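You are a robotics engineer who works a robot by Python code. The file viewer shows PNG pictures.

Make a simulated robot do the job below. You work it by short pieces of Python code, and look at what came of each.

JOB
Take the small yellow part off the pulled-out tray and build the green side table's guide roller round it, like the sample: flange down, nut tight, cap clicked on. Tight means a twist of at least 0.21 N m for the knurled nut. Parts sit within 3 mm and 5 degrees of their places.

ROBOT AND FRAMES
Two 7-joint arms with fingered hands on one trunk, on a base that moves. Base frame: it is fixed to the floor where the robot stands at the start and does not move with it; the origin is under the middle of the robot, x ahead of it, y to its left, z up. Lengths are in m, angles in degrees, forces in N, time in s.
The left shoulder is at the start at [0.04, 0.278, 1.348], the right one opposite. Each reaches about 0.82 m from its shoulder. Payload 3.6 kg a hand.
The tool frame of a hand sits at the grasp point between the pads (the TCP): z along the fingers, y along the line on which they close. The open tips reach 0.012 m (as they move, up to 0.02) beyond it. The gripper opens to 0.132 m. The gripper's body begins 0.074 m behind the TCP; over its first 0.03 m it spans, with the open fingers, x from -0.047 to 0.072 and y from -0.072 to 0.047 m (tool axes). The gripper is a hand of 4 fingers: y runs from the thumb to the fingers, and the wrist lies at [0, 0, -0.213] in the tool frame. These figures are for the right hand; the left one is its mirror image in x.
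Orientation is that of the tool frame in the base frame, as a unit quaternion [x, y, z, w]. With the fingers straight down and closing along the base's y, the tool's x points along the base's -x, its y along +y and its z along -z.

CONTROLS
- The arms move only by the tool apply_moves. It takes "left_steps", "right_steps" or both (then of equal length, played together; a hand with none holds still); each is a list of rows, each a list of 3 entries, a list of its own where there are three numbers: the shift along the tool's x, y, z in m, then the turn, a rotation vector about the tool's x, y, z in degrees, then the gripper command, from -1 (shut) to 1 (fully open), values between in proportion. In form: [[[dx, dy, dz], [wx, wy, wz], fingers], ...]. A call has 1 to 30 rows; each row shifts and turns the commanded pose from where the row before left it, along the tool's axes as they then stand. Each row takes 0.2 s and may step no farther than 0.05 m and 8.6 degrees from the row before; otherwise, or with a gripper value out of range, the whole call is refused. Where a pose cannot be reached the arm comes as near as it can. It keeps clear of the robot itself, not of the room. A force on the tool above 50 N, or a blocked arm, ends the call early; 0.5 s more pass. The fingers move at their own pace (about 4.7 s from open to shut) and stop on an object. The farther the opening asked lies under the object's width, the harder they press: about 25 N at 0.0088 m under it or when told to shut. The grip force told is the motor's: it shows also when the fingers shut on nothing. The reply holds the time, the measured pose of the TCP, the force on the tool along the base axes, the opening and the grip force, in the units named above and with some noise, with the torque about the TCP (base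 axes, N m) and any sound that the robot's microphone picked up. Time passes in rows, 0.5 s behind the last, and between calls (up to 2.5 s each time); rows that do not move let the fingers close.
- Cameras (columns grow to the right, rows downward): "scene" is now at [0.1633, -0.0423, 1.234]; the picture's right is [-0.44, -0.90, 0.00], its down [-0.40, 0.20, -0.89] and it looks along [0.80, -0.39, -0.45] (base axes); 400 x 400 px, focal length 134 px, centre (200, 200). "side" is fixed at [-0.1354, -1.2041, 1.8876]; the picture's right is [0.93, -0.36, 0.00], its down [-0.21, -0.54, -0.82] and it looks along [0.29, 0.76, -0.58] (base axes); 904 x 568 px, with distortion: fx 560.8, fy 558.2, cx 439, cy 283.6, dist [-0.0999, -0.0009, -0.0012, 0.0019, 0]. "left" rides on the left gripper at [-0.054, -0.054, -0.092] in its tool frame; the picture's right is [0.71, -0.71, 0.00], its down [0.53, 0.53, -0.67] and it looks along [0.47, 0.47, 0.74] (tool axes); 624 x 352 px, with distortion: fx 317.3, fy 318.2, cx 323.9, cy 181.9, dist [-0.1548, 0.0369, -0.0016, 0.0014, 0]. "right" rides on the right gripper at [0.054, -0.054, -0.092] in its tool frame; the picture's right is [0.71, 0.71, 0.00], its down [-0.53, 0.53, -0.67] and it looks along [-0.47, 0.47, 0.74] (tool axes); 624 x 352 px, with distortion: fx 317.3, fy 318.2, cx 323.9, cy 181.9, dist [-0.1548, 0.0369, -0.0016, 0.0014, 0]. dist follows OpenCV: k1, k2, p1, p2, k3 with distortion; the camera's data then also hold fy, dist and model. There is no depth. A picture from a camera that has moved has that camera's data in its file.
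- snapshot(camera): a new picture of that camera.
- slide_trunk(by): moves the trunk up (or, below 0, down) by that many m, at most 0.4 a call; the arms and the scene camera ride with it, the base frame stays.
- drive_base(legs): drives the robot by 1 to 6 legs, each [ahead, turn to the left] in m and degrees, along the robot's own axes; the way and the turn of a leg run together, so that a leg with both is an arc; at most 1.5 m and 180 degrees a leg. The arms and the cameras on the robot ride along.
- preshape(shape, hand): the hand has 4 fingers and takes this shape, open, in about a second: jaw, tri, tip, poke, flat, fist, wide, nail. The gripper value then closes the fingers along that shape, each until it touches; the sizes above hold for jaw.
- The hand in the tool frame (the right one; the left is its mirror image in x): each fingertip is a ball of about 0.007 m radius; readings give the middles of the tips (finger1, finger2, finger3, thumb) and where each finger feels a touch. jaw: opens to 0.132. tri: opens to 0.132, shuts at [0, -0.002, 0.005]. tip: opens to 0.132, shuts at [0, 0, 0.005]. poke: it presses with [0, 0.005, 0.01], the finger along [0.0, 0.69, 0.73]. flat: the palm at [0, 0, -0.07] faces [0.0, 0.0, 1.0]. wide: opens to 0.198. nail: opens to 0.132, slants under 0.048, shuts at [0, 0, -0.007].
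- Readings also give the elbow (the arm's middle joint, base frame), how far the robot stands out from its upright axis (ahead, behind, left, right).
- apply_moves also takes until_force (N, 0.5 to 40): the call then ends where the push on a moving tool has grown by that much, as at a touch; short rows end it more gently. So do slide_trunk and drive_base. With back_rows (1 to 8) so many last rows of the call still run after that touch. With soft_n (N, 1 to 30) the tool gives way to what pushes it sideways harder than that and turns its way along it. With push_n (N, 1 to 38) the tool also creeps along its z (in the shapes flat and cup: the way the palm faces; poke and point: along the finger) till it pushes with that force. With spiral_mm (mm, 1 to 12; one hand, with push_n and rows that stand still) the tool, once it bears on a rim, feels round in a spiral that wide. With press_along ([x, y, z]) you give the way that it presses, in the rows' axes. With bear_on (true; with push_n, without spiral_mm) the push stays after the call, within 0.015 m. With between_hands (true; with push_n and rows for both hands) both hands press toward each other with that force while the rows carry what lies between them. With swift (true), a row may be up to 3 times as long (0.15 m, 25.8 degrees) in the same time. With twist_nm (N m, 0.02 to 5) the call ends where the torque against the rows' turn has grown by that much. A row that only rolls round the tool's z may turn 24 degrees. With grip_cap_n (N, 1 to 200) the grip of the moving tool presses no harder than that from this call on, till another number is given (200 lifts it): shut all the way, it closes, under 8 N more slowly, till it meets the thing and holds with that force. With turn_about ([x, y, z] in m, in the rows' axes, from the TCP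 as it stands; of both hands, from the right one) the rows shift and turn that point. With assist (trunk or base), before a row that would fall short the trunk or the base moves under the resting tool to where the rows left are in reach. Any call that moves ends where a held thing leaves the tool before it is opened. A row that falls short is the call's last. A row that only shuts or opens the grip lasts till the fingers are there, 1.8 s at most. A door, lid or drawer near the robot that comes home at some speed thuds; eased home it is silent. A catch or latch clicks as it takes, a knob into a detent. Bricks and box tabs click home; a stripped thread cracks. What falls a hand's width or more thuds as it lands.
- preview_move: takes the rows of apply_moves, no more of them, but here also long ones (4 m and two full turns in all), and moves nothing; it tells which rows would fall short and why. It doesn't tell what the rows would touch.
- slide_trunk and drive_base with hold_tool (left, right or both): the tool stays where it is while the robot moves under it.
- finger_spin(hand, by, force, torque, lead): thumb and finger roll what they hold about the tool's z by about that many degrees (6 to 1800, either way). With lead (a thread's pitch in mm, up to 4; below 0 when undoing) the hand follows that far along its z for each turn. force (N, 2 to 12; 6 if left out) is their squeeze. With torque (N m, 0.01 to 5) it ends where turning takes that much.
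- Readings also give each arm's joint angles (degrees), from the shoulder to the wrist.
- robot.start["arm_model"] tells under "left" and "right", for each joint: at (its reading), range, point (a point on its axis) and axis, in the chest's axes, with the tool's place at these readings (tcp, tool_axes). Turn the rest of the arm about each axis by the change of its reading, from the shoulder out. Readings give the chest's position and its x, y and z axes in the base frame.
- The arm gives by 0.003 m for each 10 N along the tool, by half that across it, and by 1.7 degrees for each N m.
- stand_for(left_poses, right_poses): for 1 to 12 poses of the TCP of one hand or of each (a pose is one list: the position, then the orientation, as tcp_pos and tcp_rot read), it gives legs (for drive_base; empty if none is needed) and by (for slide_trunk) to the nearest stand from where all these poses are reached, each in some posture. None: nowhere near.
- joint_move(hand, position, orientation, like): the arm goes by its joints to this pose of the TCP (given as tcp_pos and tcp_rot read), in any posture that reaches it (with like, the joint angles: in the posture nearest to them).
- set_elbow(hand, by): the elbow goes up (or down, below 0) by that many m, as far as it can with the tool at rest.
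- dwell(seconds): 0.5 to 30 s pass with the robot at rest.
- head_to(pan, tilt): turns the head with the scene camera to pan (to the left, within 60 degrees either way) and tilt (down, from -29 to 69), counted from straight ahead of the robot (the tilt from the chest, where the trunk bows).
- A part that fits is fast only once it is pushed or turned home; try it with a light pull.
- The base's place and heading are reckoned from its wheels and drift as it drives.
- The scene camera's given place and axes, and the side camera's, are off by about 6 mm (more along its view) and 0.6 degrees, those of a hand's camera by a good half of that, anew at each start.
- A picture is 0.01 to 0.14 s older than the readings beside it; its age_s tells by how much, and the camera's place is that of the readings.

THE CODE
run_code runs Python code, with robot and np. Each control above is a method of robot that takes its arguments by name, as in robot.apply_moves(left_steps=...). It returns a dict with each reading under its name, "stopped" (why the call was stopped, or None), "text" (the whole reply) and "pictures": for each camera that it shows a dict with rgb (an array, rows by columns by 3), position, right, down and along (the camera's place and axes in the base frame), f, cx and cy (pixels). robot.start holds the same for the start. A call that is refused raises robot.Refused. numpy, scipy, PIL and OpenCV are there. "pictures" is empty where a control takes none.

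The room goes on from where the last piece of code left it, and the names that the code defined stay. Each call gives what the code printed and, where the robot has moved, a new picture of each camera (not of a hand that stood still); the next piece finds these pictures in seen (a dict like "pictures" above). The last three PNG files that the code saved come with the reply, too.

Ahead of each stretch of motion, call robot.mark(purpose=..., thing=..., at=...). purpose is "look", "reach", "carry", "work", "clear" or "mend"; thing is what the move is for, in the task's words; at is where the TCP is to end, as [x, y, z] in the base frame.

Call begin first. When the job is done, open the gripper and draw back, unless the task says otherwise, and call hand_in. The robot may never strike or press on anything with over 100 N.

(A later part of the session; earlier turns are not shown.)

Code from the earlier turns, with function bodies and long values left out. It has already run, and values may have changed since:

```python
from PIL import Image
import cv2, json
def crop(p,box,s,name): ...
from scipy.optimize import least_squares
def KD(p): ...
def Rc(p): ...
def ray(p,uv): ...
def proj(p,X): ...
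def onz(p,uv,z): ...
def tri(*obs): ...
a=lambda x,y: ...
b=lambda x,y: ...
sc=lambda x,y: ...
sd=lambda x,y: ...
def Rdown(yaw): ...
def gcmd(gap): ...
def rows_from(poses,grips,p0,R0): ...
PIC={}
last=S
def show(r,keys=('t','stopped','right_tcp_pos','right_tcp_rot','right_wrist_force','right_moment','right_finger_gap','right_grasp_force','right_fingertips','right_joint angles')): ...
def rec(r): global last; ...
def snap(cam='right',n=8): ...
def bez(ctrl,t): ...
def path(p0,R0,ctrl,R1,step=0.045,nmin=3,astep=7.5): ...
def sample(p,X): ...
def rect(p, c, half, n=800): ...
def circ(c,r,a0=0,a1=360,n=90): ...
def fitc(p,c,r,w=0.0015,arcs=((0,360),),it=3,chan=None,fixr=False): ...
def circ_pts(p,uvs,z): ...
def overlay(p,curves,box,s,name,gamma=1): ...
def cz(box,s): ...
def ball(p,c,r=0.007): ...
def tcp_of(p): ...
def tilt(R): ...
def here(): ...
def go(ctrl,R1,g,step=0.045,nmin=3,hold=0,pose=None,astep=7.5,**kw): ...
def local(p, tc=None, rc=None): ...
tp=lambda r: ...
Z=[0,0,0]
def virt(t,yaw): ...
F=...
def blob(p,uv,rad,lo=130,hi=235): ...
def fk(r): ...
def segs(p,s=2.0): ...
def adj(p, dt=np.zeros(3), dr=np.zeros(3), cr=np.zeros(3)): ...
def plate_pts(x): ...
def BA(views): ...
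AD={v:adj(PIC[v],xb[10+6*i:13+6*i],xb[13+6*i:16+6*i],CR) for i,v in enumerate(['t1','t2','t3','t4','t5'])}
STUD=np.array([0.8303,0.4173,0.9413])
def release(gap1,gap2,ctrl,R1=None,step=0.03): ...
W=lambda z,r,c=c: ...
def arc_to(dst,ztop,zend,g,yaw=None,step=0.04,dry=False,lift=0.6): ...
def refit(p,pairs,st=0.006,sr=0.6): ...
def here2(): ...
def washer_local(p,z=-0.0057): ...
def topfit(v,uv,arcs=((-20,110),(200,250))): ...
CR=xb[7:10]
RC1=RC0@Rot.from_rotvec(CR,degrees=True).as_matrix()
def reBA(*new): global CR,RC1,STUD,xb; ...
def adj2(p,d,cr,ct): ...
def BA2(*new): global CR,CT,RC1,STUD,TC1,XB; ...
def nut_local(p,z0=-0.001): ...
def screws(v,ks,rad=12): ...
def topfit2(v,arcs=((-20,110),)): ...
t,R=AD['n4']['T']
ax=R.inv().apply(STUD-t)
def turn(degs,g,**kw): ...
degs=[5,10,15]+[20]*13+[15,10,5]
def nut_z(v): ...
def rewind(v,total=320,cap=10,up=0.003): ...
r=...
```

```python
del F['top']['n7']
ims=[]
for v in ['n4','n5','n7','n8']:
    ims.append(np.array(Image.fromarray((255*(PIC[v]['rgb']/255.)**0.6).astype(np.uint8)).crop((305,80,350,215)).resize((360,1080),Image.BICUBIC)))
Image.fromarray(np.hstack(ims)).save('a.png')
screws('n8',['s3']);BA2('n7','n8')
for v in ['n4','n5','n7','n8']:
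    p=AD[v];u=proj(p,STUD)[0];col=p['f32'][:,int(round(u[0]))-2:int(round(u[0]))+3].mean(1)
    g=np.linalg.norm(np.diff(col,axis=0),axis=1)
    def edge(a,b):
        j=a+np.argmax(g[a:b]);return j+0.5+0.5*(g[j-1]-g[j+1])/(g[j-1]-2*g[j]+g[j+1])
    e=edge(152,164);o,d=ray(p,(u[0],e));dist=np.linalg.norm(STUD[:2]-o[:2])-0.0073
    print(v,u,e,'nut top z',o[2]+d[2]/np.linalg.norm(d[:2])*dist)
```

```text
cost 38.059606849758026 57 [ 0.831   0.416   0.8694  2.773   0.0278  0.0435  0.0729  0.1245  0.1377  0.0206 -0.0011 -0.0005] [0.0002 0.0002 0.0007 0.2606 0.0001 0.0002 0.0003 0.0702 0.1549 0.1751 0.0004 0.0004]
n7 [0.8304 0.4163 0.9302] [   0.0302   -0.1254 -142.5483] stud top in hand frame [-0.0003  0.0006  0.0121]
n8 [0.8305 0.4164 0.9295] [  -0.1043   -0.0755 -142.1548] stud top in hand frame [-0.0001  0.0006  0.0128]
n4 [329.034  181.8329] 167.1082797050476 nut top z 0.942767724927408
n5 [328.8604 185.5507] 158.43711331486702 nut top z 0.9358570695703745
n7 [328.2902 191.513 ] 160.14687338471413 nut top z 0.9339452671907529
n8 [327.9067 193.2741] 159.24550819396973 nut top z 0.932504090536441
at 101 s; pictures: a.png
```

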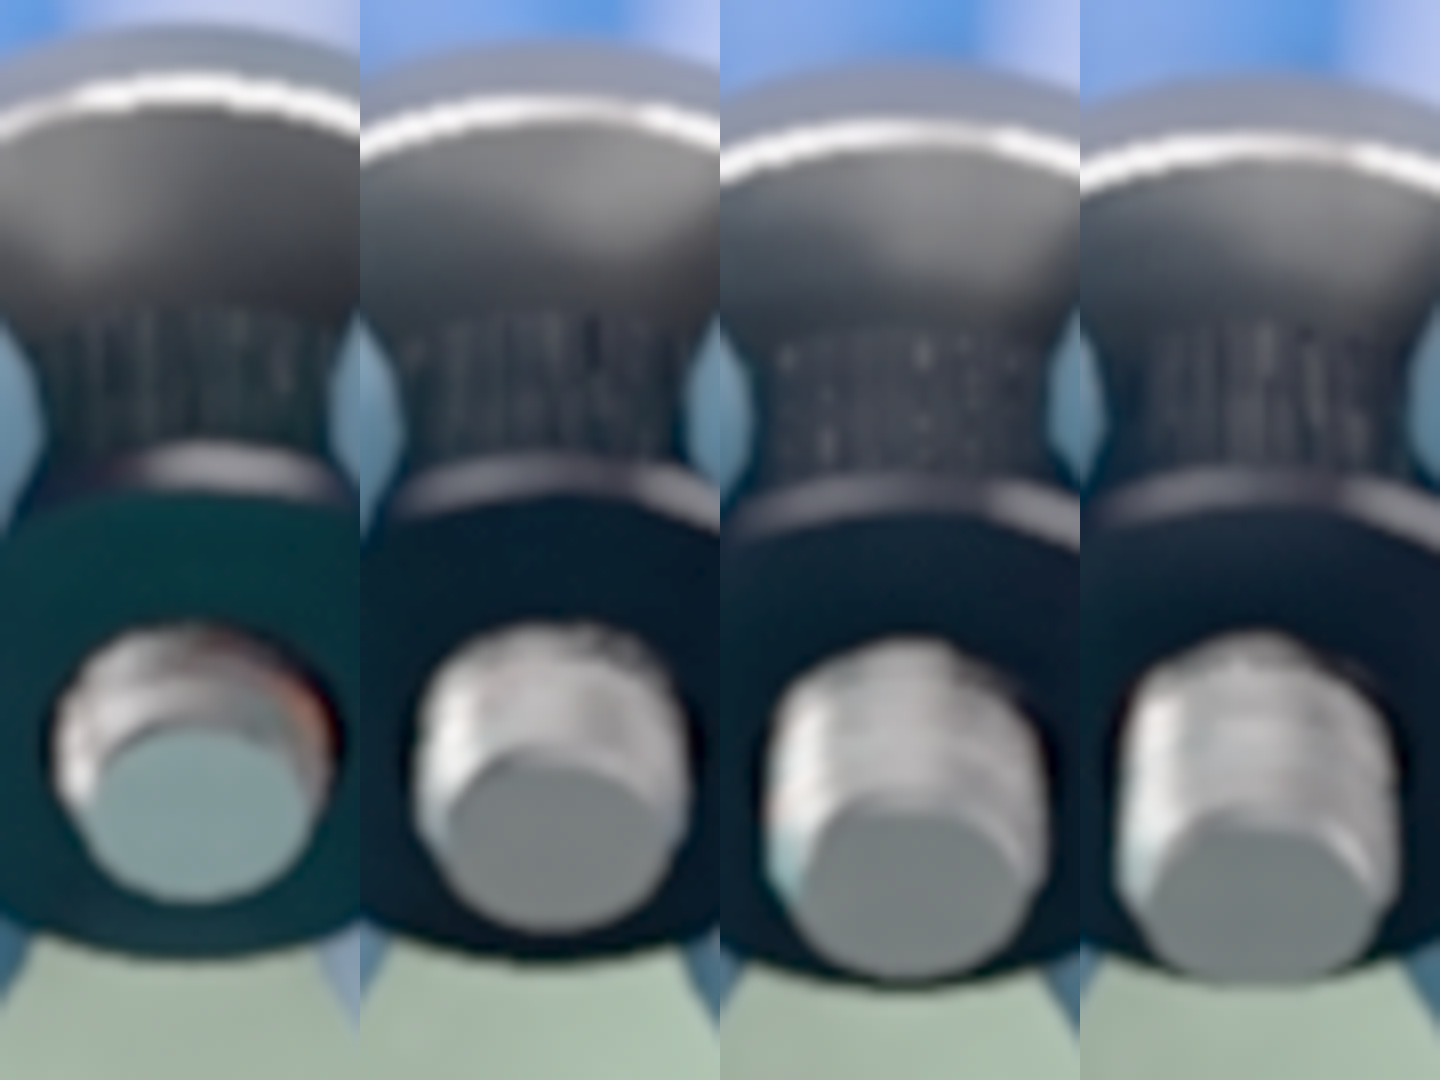

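```python
r=rewind('n8',up=0.002)
if r['stopped'] is None and 0.025<r['right_finger_gap']<0.033:
    r=turn([4,8]+[12]*25+[8],-1,push_n=1.5,twist_nm=0.12)
    PIC['n9']=snap(n=16);overlay(PIC['n9'],[],(205,20,445,240),4.5,'a.png',gamma=0.7)
```

```text
shift [-0.      0.0002]
t: 107.0
right_tcp_pos: [0.8301, 0.417, 0.9301]
right_tcp_rot: [1.0, -0.016, 0.0, 0.003]
right_wrist_force: [0.7, -0.4, -0.3]
right_mean force: [0.68, -0.17, 0.21]
right_moment: [0.0, -0.02, -0.05]
right_finger_gap: 0.0277
right_grasp_force: 6.9
right_shape: jaw
right_fingertips: [[0.0212, -0.0002, 0.0063], [0.0006, 0.0202, 0.0058], [-0.0203, 0.0003, 0.0052], [0.0, -0.0211, 0.0047]]
right_touch: [[0.0167, -0.0005, 0.0058], [0.0018, 0.0159, 0.0046], [-0.0155, -0.0005, 0.0046], [0.0001, -0.0163, 0.0047]]
right_joint angles: [52.1, 67.1, -77.4, 96.6, 77.0, -64.2, -158.4]
right_elbow: [0.8919, 0.1653, 1.2814]
right joints allow a turn about the tool's z of: [360.0, -10.0]
trunk travel left (down, up): [-0.608, 0.068]
robot x, y, heading: [0.3175, 0.1753, 67.0]
stands out: [0.521, 0.258, 0.569, 0.6]
chest position: [0.3186, 0.1753, 1.3305]
[0.8316 0.4147 0.9305] [  0.078   -0.2769 178.1454]
t: 113.0
right_tcp_pos: [0.8319, 0.4158, 0.9277]
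right_tcp_rot: [0.945, 0.326, -0.003, 0.002]
right_wrist_force: [0.9, 0.6, -0.7]
right_moment: [0.02, -0.05, 0.01]
right_finger_gap: 0.0283
right_grasp_force: 9.3
right_shape: jaw
right_fingertips: [[0.0199, -0.0002, 0.0055], [0.0006, 0.0202, 0.0058], [-0.0184, 0.0003, 0.0037], [0.0, -0.0198, 0.0059]]
right_touch: [[0.0165, -0.0005, 0.0046], [-0.0004, 0.0164, 0.0048], [-0.0155, -0.0006, 0.004], [0.001, -0.0162, 0.0047]]
right_joint angles: [27.7, 54.8, -38.1, 95.4, 60.2, -86.2, 152.3]
right_elbow: [0.8589, 0.1294, 1.1784]
right joints allow a turn about the tool's z of: [80.0, -330.0]
trunk travel left (down, up): [-0.608, 0.068]
robot x, y, heading: [0.3175, 0.1753, 67.0]
stands out: [0.525, 0.258, 0.569, 0.592]
chest position: [0.3188, 0.1752, 1.3305]
[0.8311 0.4166 0.929 ] [  -0.242    -0.2582 -141.8964]
at 113 s; pictures: scene, side, a.png
```

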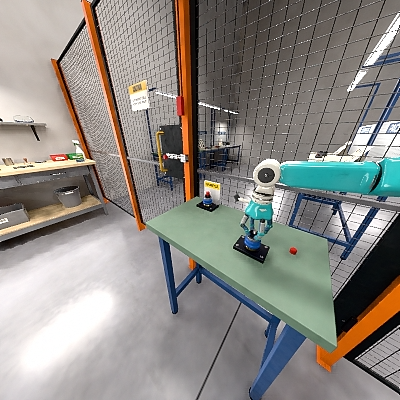

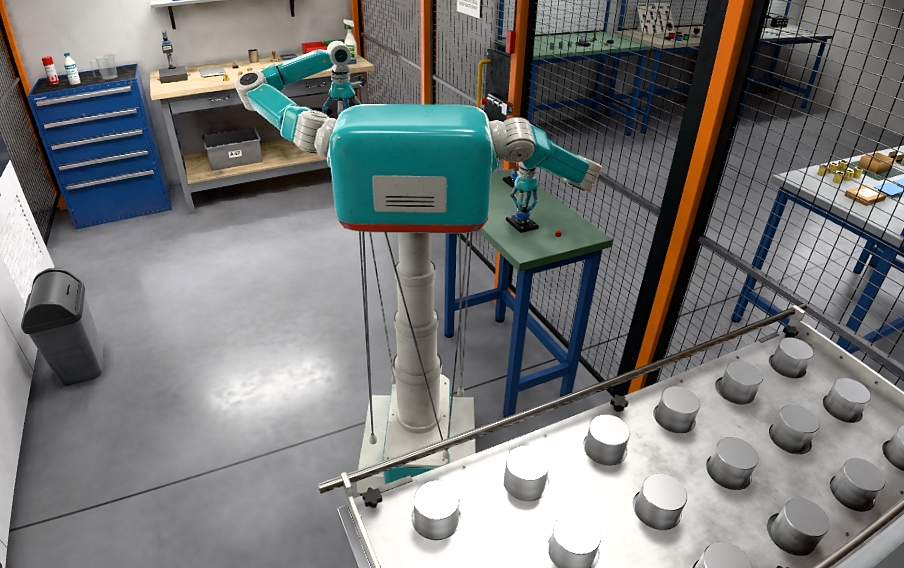

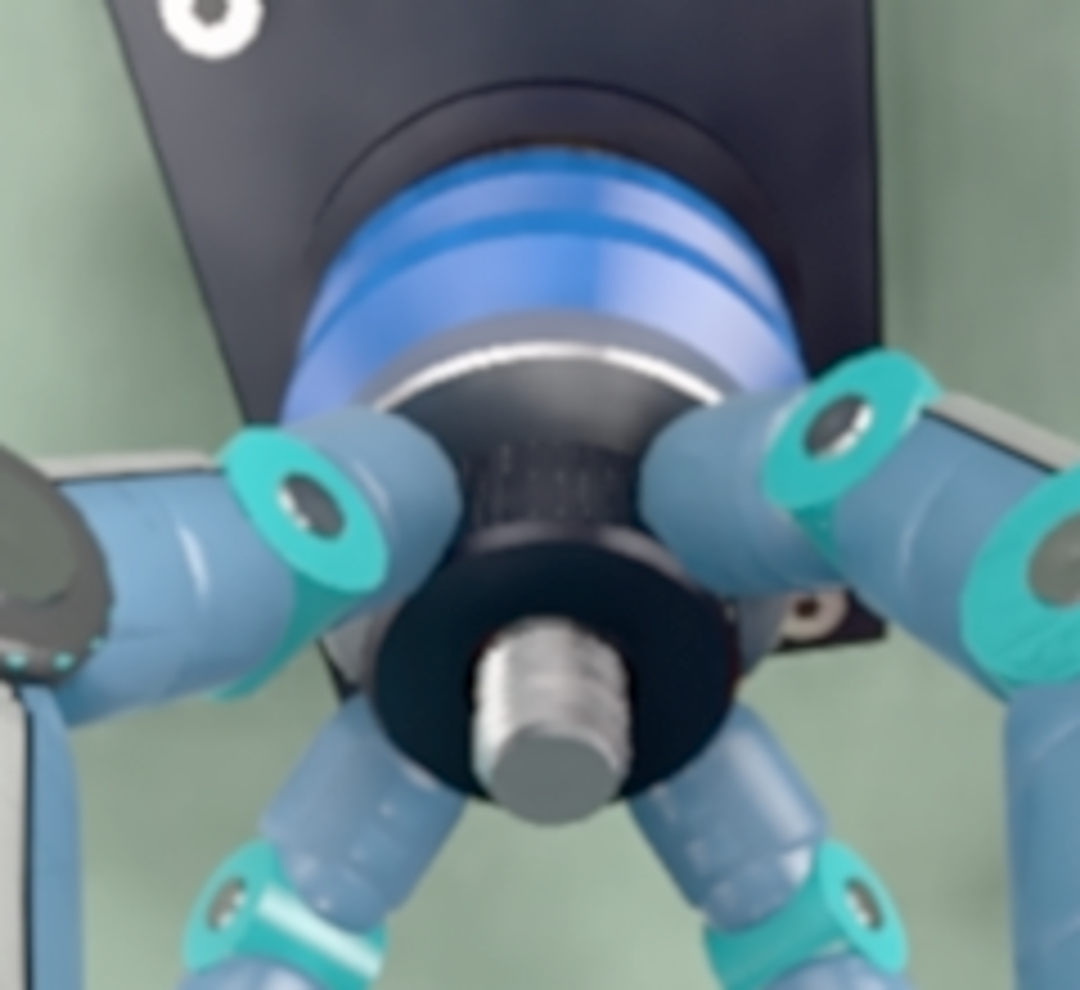

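```python
screws('n9',['s3']);BA2('n9')
def nut_top(v,a=150,b=164):
    p=AD[v];u=proj(p,STUD)[0];col=p['f32'][:,int(round(u[0]))-2:int(round(u[0]))+3].mean(1)
    g=np.diff(col,axis=0).sum(1);j=a+np.argmax(g[a:b]);e=j+0.5+0.5*(g[j-1]-g[j+1])/(g[j-1]-2*g[j]+g[j+1])
    o,d=ray(p,(u[0],e));dist=np.linalg.norm(STUD[:2]-o[:2])-0.0073;return e,o[2]+d[2]/np.linalg.norm(d[:2])*dist
print(nut_top('n8'),nut_top('n9'))
r=rewind('n9',up=0.0018)
if r['stopped'] is None and 0.025<r['right_finger_gap']<0.033:
    r=turn([4,7]+[11]*27+[8],-1,push_n=1.5,twist_nm=0.12)
    PIC['n10']=snap(n=16);overlay(PIC['n10'],[],(205,20,445,240),4.5,'a.png',gamma=0.7)
```

```text
cost 38.77920637538722 59 [ 0.831   0.416   0.8693  2.7748  0.0278  0.0435  0.0729  0.1254  0.1376  0.0183 -0.0012 -0.0005] [0.0002 0.0002 0.0007 0.2605 0.0001 0.0002 0.0003 0.0702 0.1549 0.1751 0.0004 0.0004]
n9 [0.8307 0.4163 0.9291] [  -0.2751   -0.2159 -141.8494] stud top in hand frame [0.     0.0004 0.0131]
(np.float64(159.24691665172577), np.float64(0.9324942648047172)) (np.float64(159.00224986672401), np.float64(0.9321633218635732))
shift [-0.0001  0.0001]
t: 119.2
right_tcp_pos: [0.8306, 0.4143, 0.9289]
right_tcp_rot: [1.0, -0.016, -0.001, 0.0]
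right_wrist_force: [-0.5, -0.6, -0.5]
right_mean force: [-0.19, -0.25, 0.16]
right_moment: [-0.01, 0.01, 0.0]
right_finger_gap: 0.03
right_grasp_force: 8.4
right_shape: jaw
right_fingertips: [[0.0207, -0.0001, 0.0054], [0.0006, 0.0202, 0.0058], [-0.0184, 0.0003, 0.0037], [0.0005, -0.0215, 0.0052]]
right_touch: [[0.017, -0.0019, 0.0051], [0.0007, 0.015, 0.0042], [-0.0151, -0.0008, 0.0038], [0.0011, -0.0175, 0.0051]]
right_joint angles: [48.4, 66.5, -72.4, 96.6, 75.0, -66.3, -159.2]
right_elbow: [0.8887, 0.1592, 1.2671]
right joints allow a turn about the tool's z of: [360.0, -10.0]
trunk travel left (down, up): [-0.607, 0.068]
robot x, y, heading: [0.3175, 0.1752, 67.0]
stands out: [0.52, 0.258, 0.569, 0.6]
chest position: [0.3184, 0.1751, 1.3306]
[0.8304 0.4162 0.9304] [ -0.0333   0.0119 178.1046]
t: 124.1
right_tcp_pos: [0.833, 0.4158, 0.9267]
right_tcp_rot: [0.317, 0.948, -0.002, 0.001]
right_wrist_force: [1.4, 0.3, 0.4]
right_moment: [0.03, 0.0, -0.01]
right_finger_gap: 0.0298
right_grasp_force: 9.9
right_shape: jaw
right_fingertips: [[0.0207, -0.0001, 0.0054], [0.0006, 0.0202, 0.0058], [-0.0184, 0.0003, 0.0037], [0.0003, -0.0201, 0.0044]]
right_touch: [[0.0178, -0.0008, 0.0047], [0.002, 0.016, 0.0045], [-0.0154, 0.0002, 0.0037], [0.0, -0.015, 0.0046]]
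right_joint angles: [32.6, 59.2, -47.2, 95.6, 64.7, -80.5, 50.4]
right_elbow: [0.8724, 0.1345, 1.2072]
right joints allow a turn about the tool's z of: [190.0, -230.0]
trunk travel left (down, up): [-0.608, 0.068]
robot x, y, heading: [0.3175, 0.1752, 67.0]
stands out: [0.478, 0.258, 0.569, 0.599]
chest position: [0.3187, 0.1753, 1.3306]
stopped in row 22 (right hand): the torque grew by the amount asked; the commanded pose is now the measured one
[0.8312 0.4154 0.9296] [  0.0481  -0.2207 -36.9977]
at 124 s; pictures: scene, right, side, a.png
```

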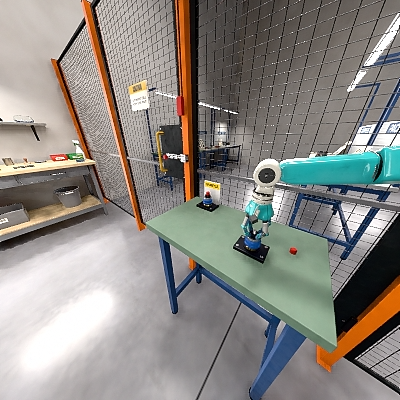

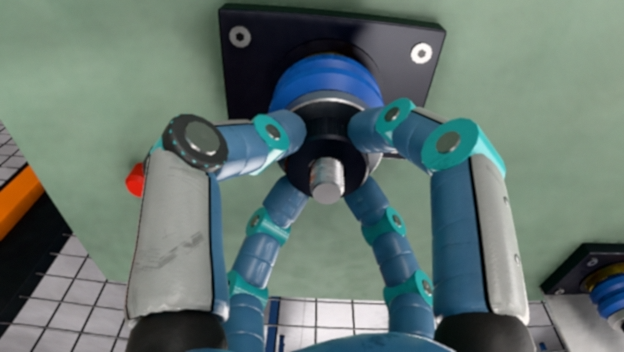

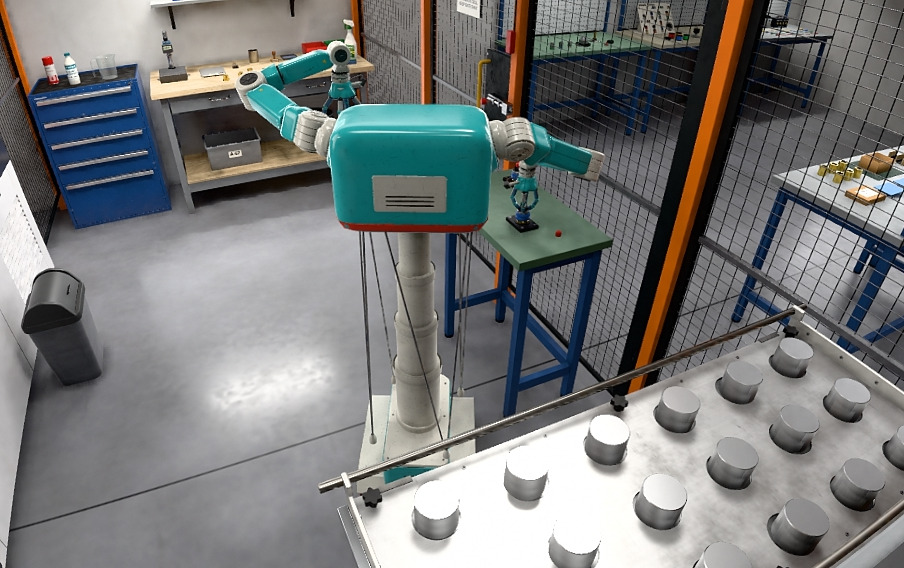

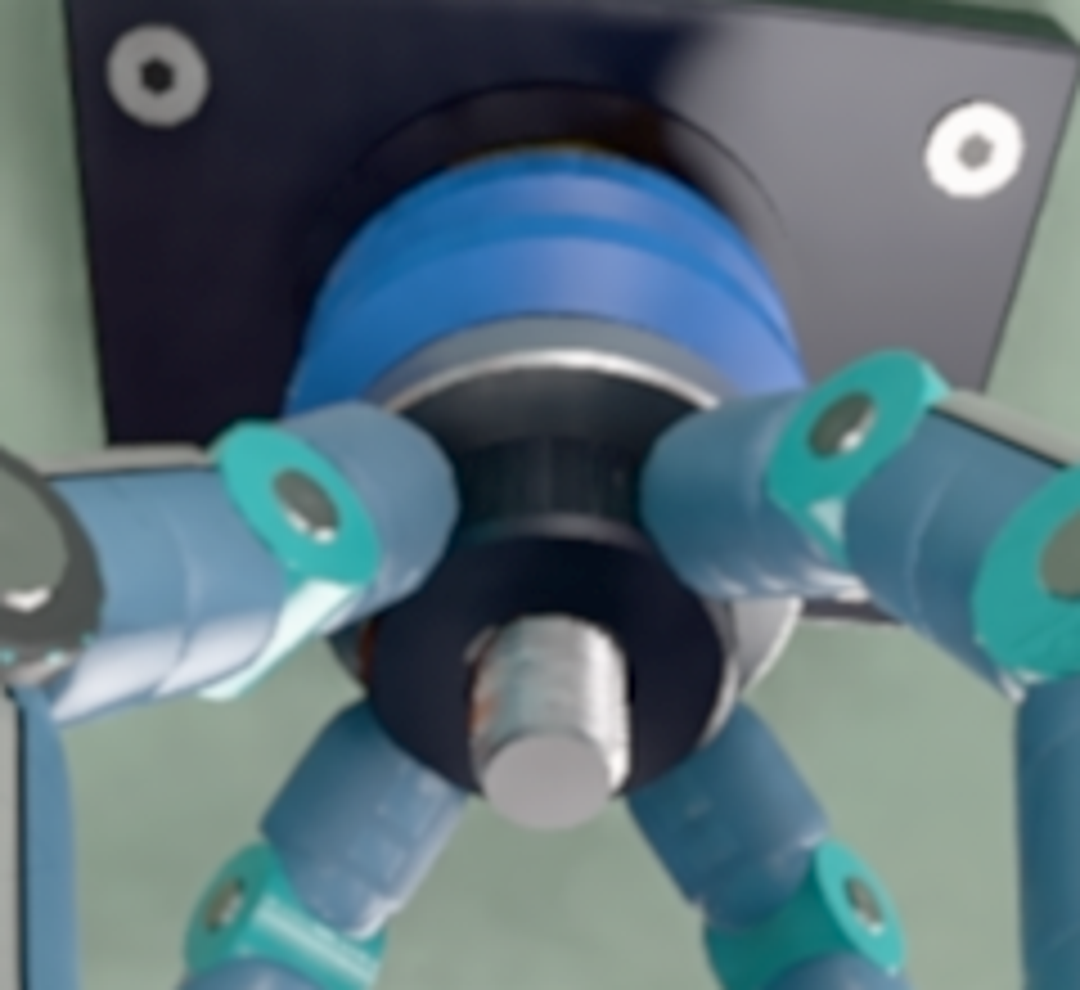

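```python
r=turn([0,0,0]+[2.5]*27,-1,twist_nm=0.30,grip_cap_n=22)
PIC['n11']=snap(n=16);overlay(PIC['n11'],[],(205,20,445,240),4.5,'a.png',gamma=0.7)
```

```text
t: 126.5
right_tcp_pos: [0.8327, 0.4157, 0.9264]
right_tcp_rot: [0.4, 0.917, -0.001, 0.002]
right_wrist_force: [2.6, -1.2, 0.7]
right_moment: [0.04, -0.02, 0.23]
right_finger_gap: 0.0296
right_grasp_force: 22.0
right_shape: jaw
right_fingertips: [[0.0199, -0.0007, 0.0046], [-0.0007, 0.0191, 0.0048], [-0.0184, 0.0003, 0.0037], [0.0005, -0.0184, 0.0039]]
right_touch: [[0.0159, 0.0, 0.004], [-0.0009, 0.0163, 0.005], [-0.0151, 0.0001, 0.0042], [-0.0003, -0.0163, 0.0041]]
right_joint angles: [31.7, 58.5, -45.7, 95.6, 63.9, -81.5, 60.0]
right_elbow: [0.8699, 0.1353, 1.1987]
right joints allow a turn about the tool's z of: [180.0, -240.0]
trunk travel left (down, up): [-0.608, 0.068]
robot x, y, heading: [0.3175, 0.1753, 67.0]
stands out: [0.476, 0.258, 0.569, 0.598]
chest position: [0.3188, 0.1753, 1.3306]
stopped in row 8 (right hand): the torque grew by the amount asked; the commanded pose is now the measured one
[0.8307 0.4167 0.9278] [  0.1146  -0.2051 -47.0533]
at 126 s; pictures: scene, right, side, a.png
```

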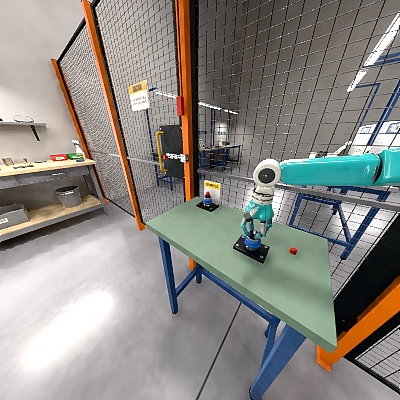

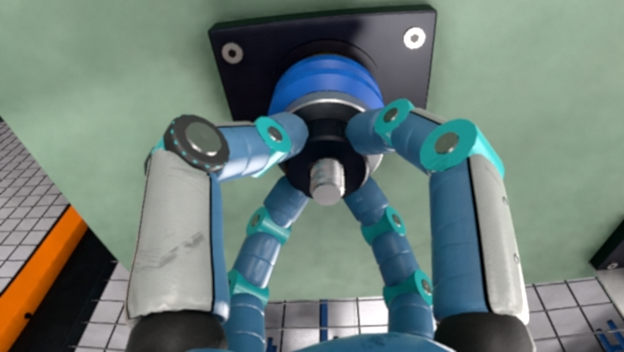

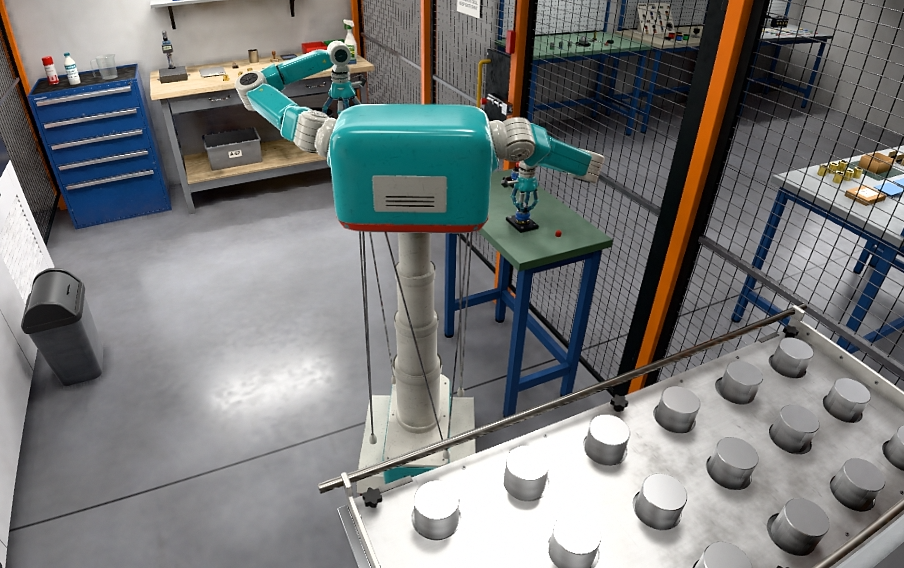

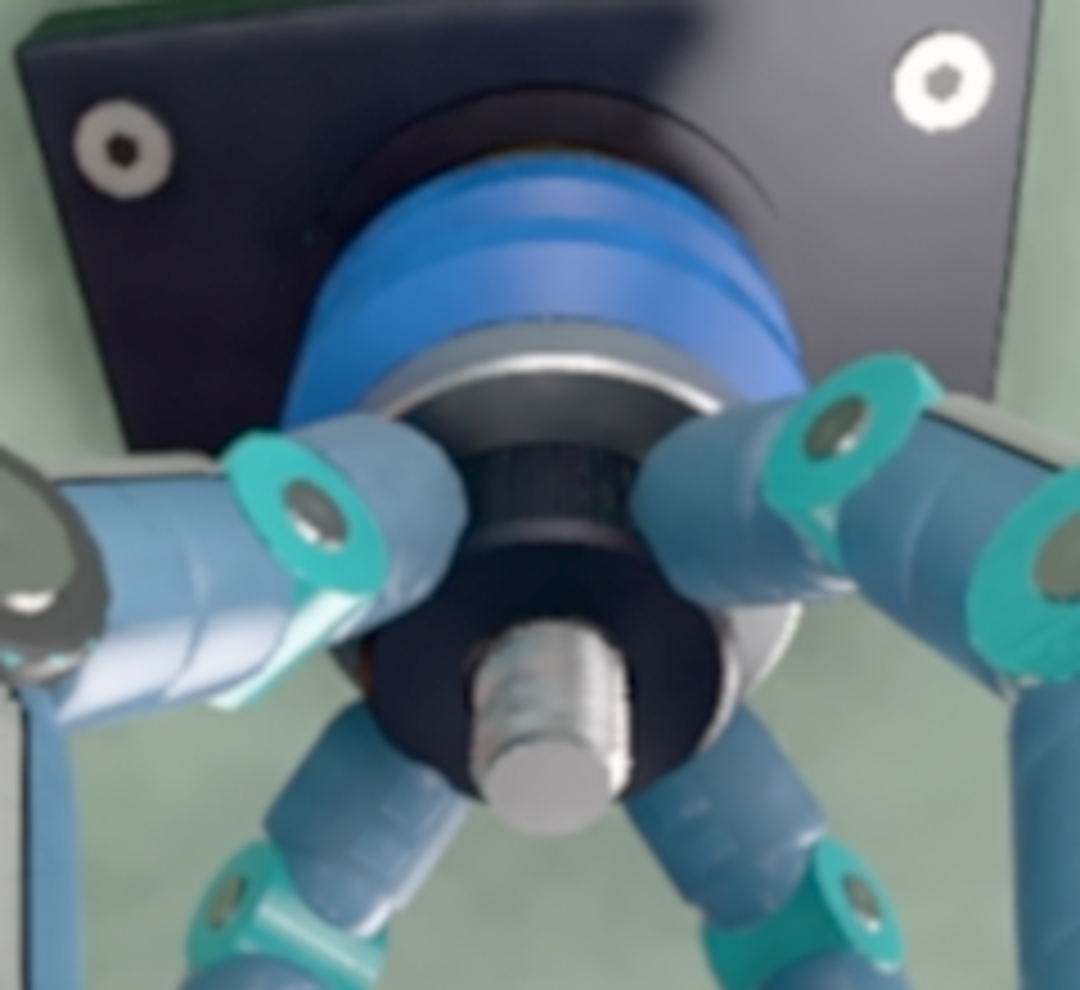

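```python
def red_edge(p,uv,rad):
    f=p['f32'];m=f[...,0]-f[...,1];u,v=int(uv[0]),int(uv[1])
    x0,y0=max(0,u-rad),max(0,v-rad);sub=cv2.resize(m[y0:v+rad,x0:u+rad],None,fx=6,fy=6,interpolation=cv2.INTER_CUBIC)
    mx=cv2.dilate(sub,np.ones((25,25)));mn=cv2.erode(sub,np.ones((25,25)))
    mask=(((sub>(mx+mn)/2)|(mn>40))&(mx>50)).astype(np.uint8)
    cs=max(cv2.findContours(mask,cv2.RETR_EXTERNAL,cv2.CHAIN_APPROX_NONE)[0],key=cv2.contourArea)[:,0][::6]
    E=(cs+.5)/6-.5+[x0,y0];return E[(E[:,0]>1.5)&(E[:,1]>1.5)]
def cap_pts(x,y,z0,r,hh,ch): return np.vstack([circ([x,y,z0],r,n=48),circ([x,y,z0+hh-ch],r,n=48),circ([x,y,z0+hh],r-ch,n=48)])
def sil_res(p,X,E):
    H=cv2.convexHull(proj(p,X).astype(np.float32));return [cv2.pointPolygonTest(H,(float(a_),float(b_)),True) for a_,b_ in E]
cv=['t1','r3','w7','n3','n4','r2','t4'];AD['r2']=adj2(PIC['r2'],np.zeros(6),CR,CT)
cv.remove('r2')
ED={v:red_edge(AD[v],proj(AD[v],[0.912,0.297,0.862])[0],40) for v in cv}
f=least_squares(lambda x:np.concatenate([sil_res(AD[v],cap_pts(*x),ED[v]) for v in cv]),[0.912,0.297,0.853,0.0105,0.018,0.002],diff_step=None,jac=lambda x:np.array([(np.concatenate([sil_res(AD[v],cap_pts(*(x+e)),ED[v]) for v in cv])-np.concatenate([sil_res(AD[v],cap_pts(*(x-e)),ED[v]) for v in cv]))/2e-4 for e in np.eye(6)*1e-4]).T,loss='soft_l1')
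CAP=f.x;print(CAP,np.std(f.fun))
# sample: plate screws give its place, cap outline its height
SM=lambda x,y:(375-x/12-.5,285-y/12-.5)
sa,sb,sc_=[onz(AD['t1'],SM(*u),XB[2]) for u in [(198,540),(783,653),(528,797)]]
print(sa,sb,sc_,np.linalg.norm(sa-sb),2*np.hypot(XB[4],XB[5]));SMP=(sa+sb)/2
for v in ['t1','t2']:
    E=red_edge(AD[v],proj(AD[v],[SMP[0],SMP[1],0.94])[0],13)
    for z0 in [0.926,0.928,0.93,0.932,0.934]:
        print(v,z0,np.round(np.mean(np.abs(sil_res(AD[v],cap_pts(SMP[0],SMP[1],z0,*CAP[3:]),E))),2),end='; ')
    print()
Wc=lambda z,r:circ([SMP[0],SMP[1],z],r,n=30)
overlay(AD['t1'],[Wc(0.930,CAP[3]),Wc(0.930+CAP[4],CAP[3]-CAP[5]),Wc(0.916,0.023),Wc(0.917,0.016),Wc(0.9025,0.0267)],(305,215,365,280),15,'a.png',gamma=0.7)
overlay(AD['n4'],[cap_pts(*CAP)],(515,85,590,155),12,'b.png')
```

```text
[0.9152 0.2959 0.8532 0.0102 0.017  0.003 ] 0.3205013791382639
[0.9537 0.7846 0.8693] [1.0132 0.6991 0.8693] [0.9581 0.6964 0.8693] 0.10416006331734047 0.1033026627905391
t1 0.926 1.66; t1 0.928 1.21; t1 0.93 0.75; t1 0.932 0.38; t1 0.934 0.64; 
t2 0.926 4.04; t2 0.928 3.21; t2 0.93 2.38; t2 0.932 1.88; t2 0.934 1.75;
at 126 s; pictures: a.png, b.png
```

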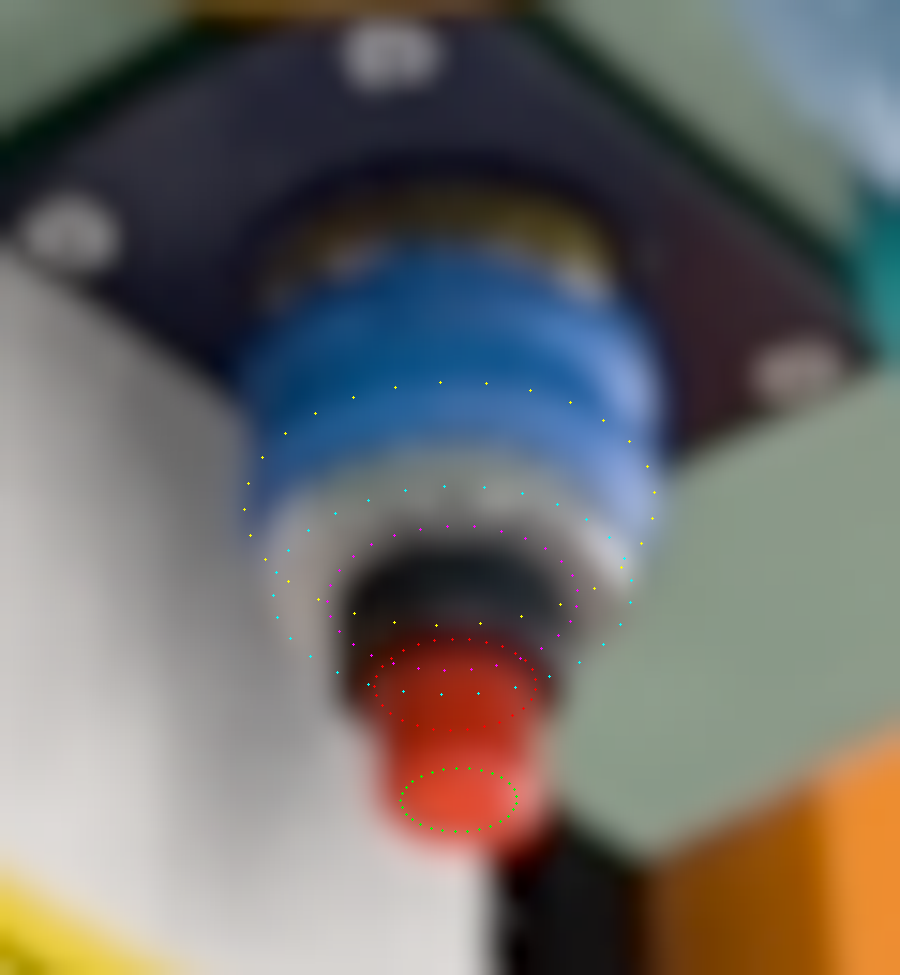

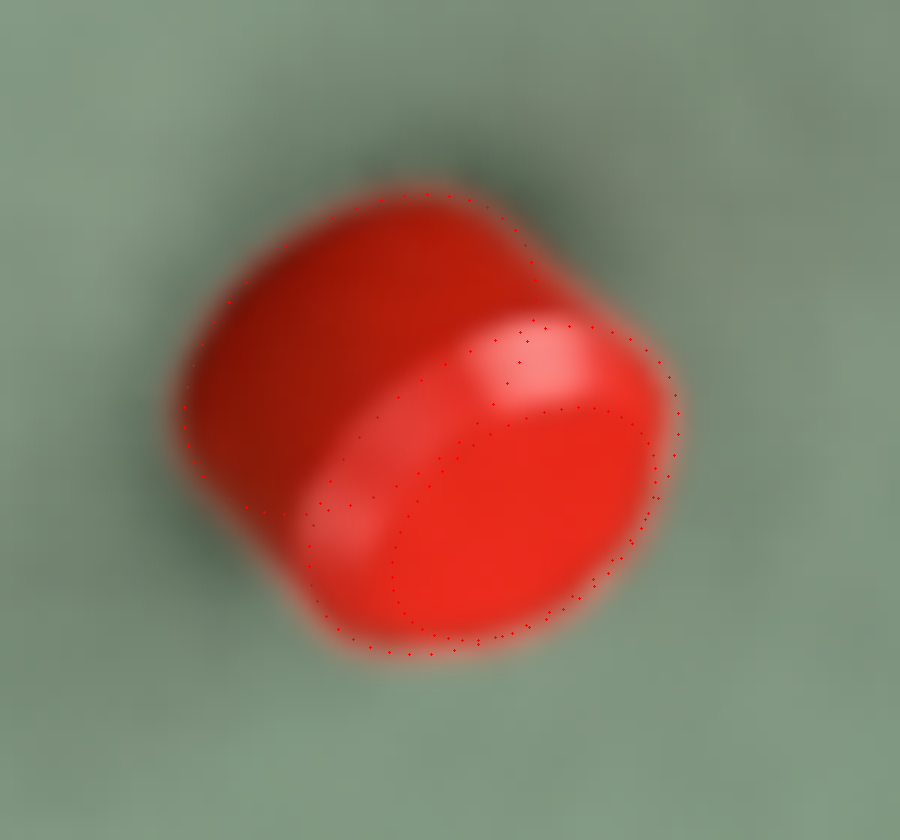

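```python
YAW=-47
robot.mark(purpose='clear',thing='knurled nut',at=[0.834,0.412,0.969])
p,R=here2();ps=path(p,R,[(0.831,0.416,0.955),(0.834,0.412,0.969)],Rdown(YAW),0.02,nmin=4)
r=rec(robot.apply_moves(right_steps=[[Z,Z,gcmd(0.040)]]+rows_from(ps,[gcmd(0.040)]*len(ps),p,R)));show(r)
PIC['u3']=snap(n=16);overlay(PIC['u3'],[],(205,0,445,180),4.5,'a.png',gamma=0.7)
robot.mark(purpose='reach',thing='cap',at=[0.9152,0.2959,0.866])
go([(0.89,0.33,0.98),(0.9152,0.2959,0.96),(0.9152,0.2959,0.92),(0.9152,0.2959,0.872)],Rdown(YAW),gcmd(0.034),step=0.03,pose=here2())
PIC['c1']=snap(n=16);crop(PIC['c1'],(240,80,410,220),6,'b.png')
def cap_local(p,z0):
    q=local(p,tc=TC1,rc=RC1);E=red_edge(q,proj(q,[0,0,z0+0.009])[0],55)
    fn=lambda x:np.array(sil_res(q,cap_pts(x[0],x[1],z0,x[2],x[3],0.003),E))
    f=least_squares(fn,[0,0,0.0102,0.017],jac=lambda x:np.array([(fn(x+e)-fn(x-e))/2e-4 for e in np.eye(4)*1e-4]).T,loss='cauchy',f_scale=0.5)
    return f.x,np.median(np.abs(f.fun))
zz=0.8527-here()[0][2]
for z0 in (zz-0.001,zz,zz+0.001):print(z0,cap_local(PIC['c1'],z0))
```

```text
t: 129.2
right_tcp_pos: [0.8352, 0.4095, 0.9684]
right_tcp_rot: [0.402, 0.916, -0.002, 0.002]
right_wrist_force: [-0.2, -0.5, 0.6]
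right_moment: [-0.01, -0.02, -0.02]
right_finger_gap: 0.0402
right_grasp_force: 0.1
right_shape: jaw
right_fingertips: [[0.0261, -0.0008, 0.0048], [0.0, 0.0262, 0.0053], [-0.0254, 0.0001, 0.0049], [-0.0006, -0.0274, 0.0044]]
right_joint angles: [32.6, 62.4, -43.0, 100.6, 67.4, -85.3, 61.7]
right_elbow: [0.879, 0.1241, 1.218]
right joints allow a turn about the tool's z of: [130.0, -240.0]
trunk travel left (down, up): [-0.608, 0.068]
robot x, y, heading: [0.3175, 0.1753, 67.0]
stands out: [0.477, 0.258, 0.569, 0.609]
chest position: [0.3185, 0.1752, 1.3306]
t: 131.7
right_tcp_pos: [0.9159, 0.2974, 0.8716]
right_tcp_rot: [0.397, 0.918, 0.004, -0.001]
right_wrist_force: [0.1, 0.2, -0.7]
right_moment: [-0.02, 0.03, -0.01]
right_finger_gap: 0.0344
right_grasp_force: 0.1
right_shape: jaw
right_fingertips: [[0.0238, 0.0005, 0.0043], [0.0004, 0.0228, 0.0048], [-0.0243, -0.0005, 0.006], [-0.0004, -0.0238, 0.005]]
right_joint angles: [13.4, 69.8, -40.6, 91.9, 67.7, -64.8, 43.9]
right_elbow: [0.8754, 0.0379, 1.2168]
right joints allow a turn about the tool's z of: [230.0, -220.0]
trunk travel left (down, up): [-0.608, 0.068]
robot x, y, heading: [0.3175, 0.1752, 67.0]
stands out: [0.457, 0.258, 0.569, 0.633]
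chest position: [0.3184, 0.1751, 1.3306]
rows 11 cam tcp [0.9155 0.2971 0.873 ] [  0.0204   0.5575 -46.7127]
-0.021309369961024505 (array([ 0.0038, -0.0004,  0.0104,  0.0173]), np.float64(0.23772401417186106))
-0.020309369961024504 (array([ 0.0033, -0.0009,  0.0103,  0.0172]), np.float64(0.2377296558976862))
-0.019309369961024503 (array([ 0.0028, -0.0013,  0.0102,  0.0171]), np.float64(0.23775032830565676))
at 132 s; pictures: scene, right, side, a.png, b.png
```

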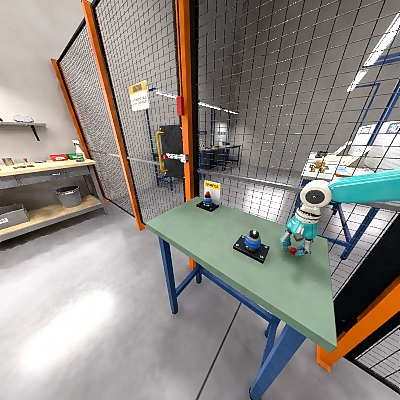

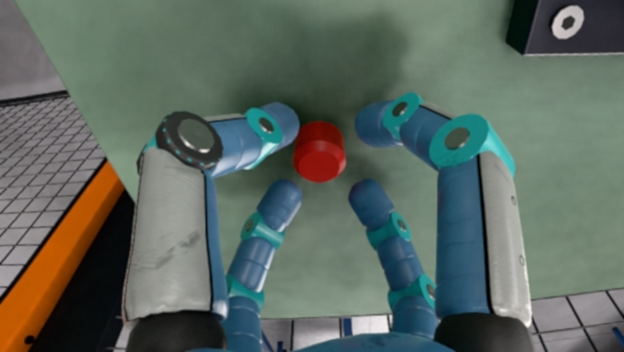

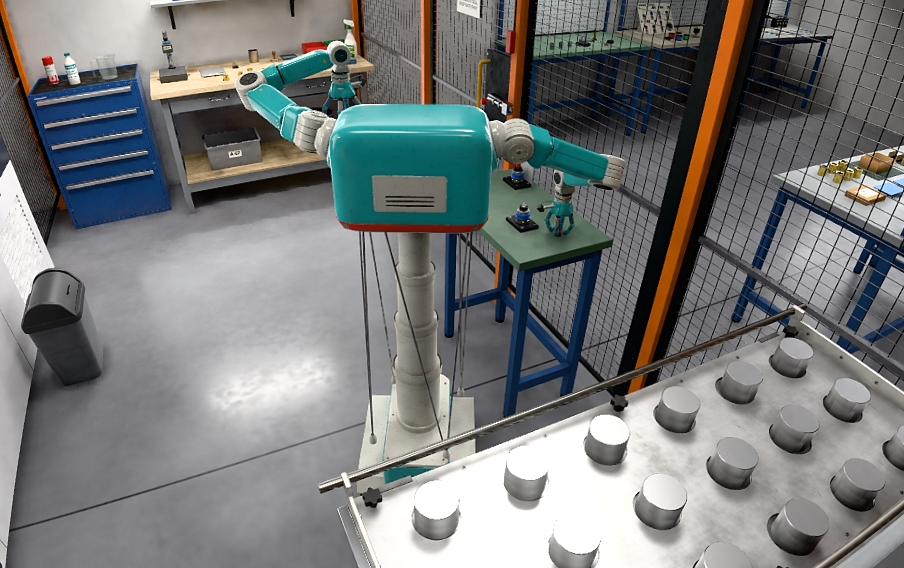

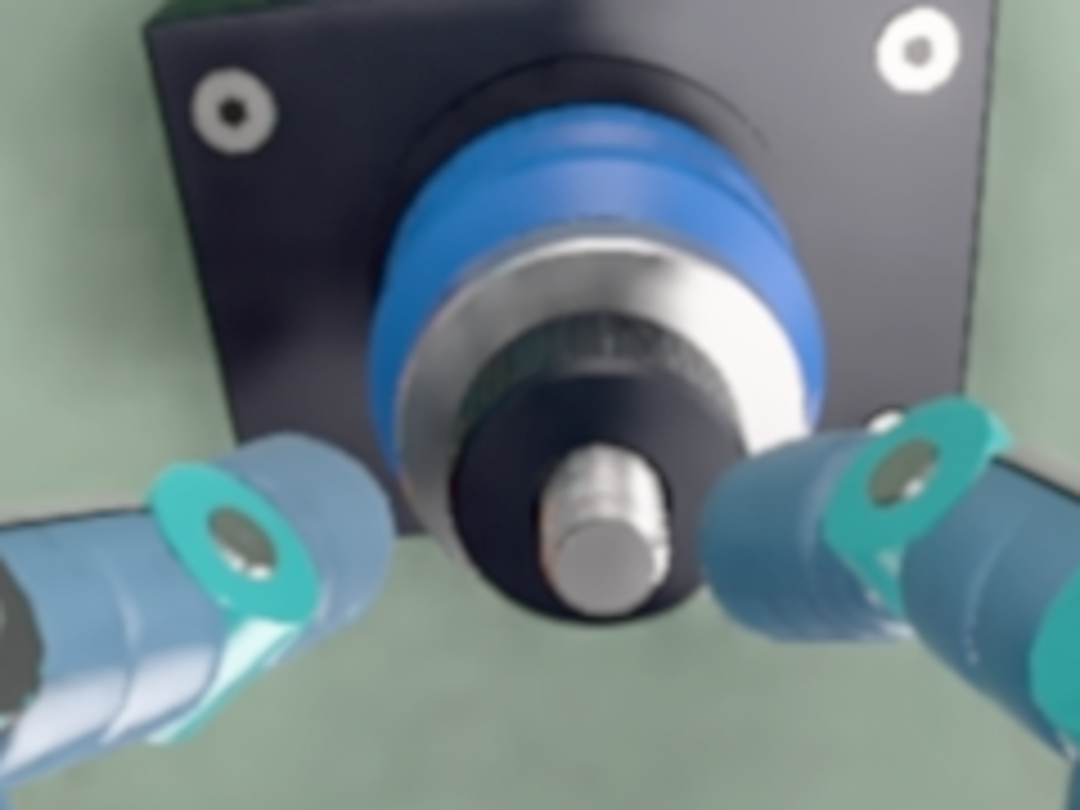

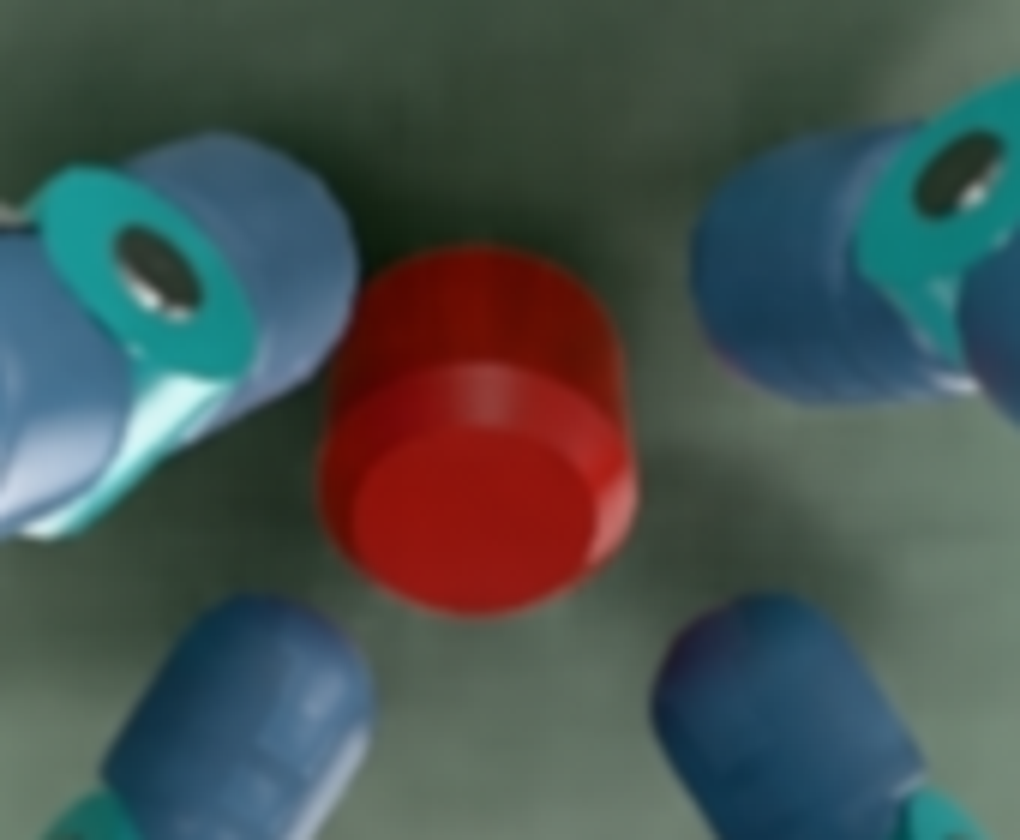

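```python
p,R=here2();tg=p+R.apply([-0.003,-0.0014,0.0052]);print(tg)
ps=path(p,R,[tg+[0,0,0.002],tg],Rdown(YAW),0.004,nmin=3)
rows=rows_from(ps,[gcmd(0.030)]*len(ps),p,R)+[[Z,Z,gcmd(0.030)],[Z,Z,-1]]+[[Z,Z,-1]]*4
r=rec(robot.apply_moves(right_steps=rows,grip_cap_n=25));show(r);print(here()[0],tilt(here2()[1]))
PIC['c2']=snap(n=16);crop(PIC['c2'],(240,80,410,220),6,'b.png')
```

```text
[0.9165 0.294  0.8678]
t: 134.6
right_tcp_pos: [0.9173, 0.2945, 0.8654]
right_tcp_rot: [0.4, 0.916, -0.003, -0.001]
right_wrist_force: [0.3, -0.2, 0.4]
right_mean force: [0.02, -0.06, 0.18]
right_moment: [0.0, 0.04, 0.0]
right_finger_gap: 0.0174
right_grasp_force: 25.2
right_shape: jaw
right_fingertips: [[0.0138, 0.0005, 0.0043], [-0.0005, 0.0142, 0.0039], [-0.0135, -0.0001, 0.0042], [-0.0005, -0.0131, 0.0041]]
right_touch: [[0.0113, 0.0001, 0.0042], [-0.0004, 0.011, 0.0046], [-0.0103, 0.0, 0.004], [-0.0005, -0.01, 0.0042]]
right_joint angles: [13.5, 69.2, -40.9, 90.6, 67.8, -64.9, 43.3]
right_elbow: [0.874, 0.043, 1.2146]
right joints allow a turn about the tool's z of: [230.0, -220.0]
trunk travel left (down, up): [-0.608, 0.068]
robot x, y, heading: [0.3175, 0.1753, 67.0]
stands out: [0.457, 0.258, 0.569, 0.631]
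chest position: [0.3184, 0.1751, 1.3306]
[0.9175 0.2942 0.8663] [ -0.246   -0.2827 -47.1485]
at 135 s; pictures: scene, right, side, b.png
```

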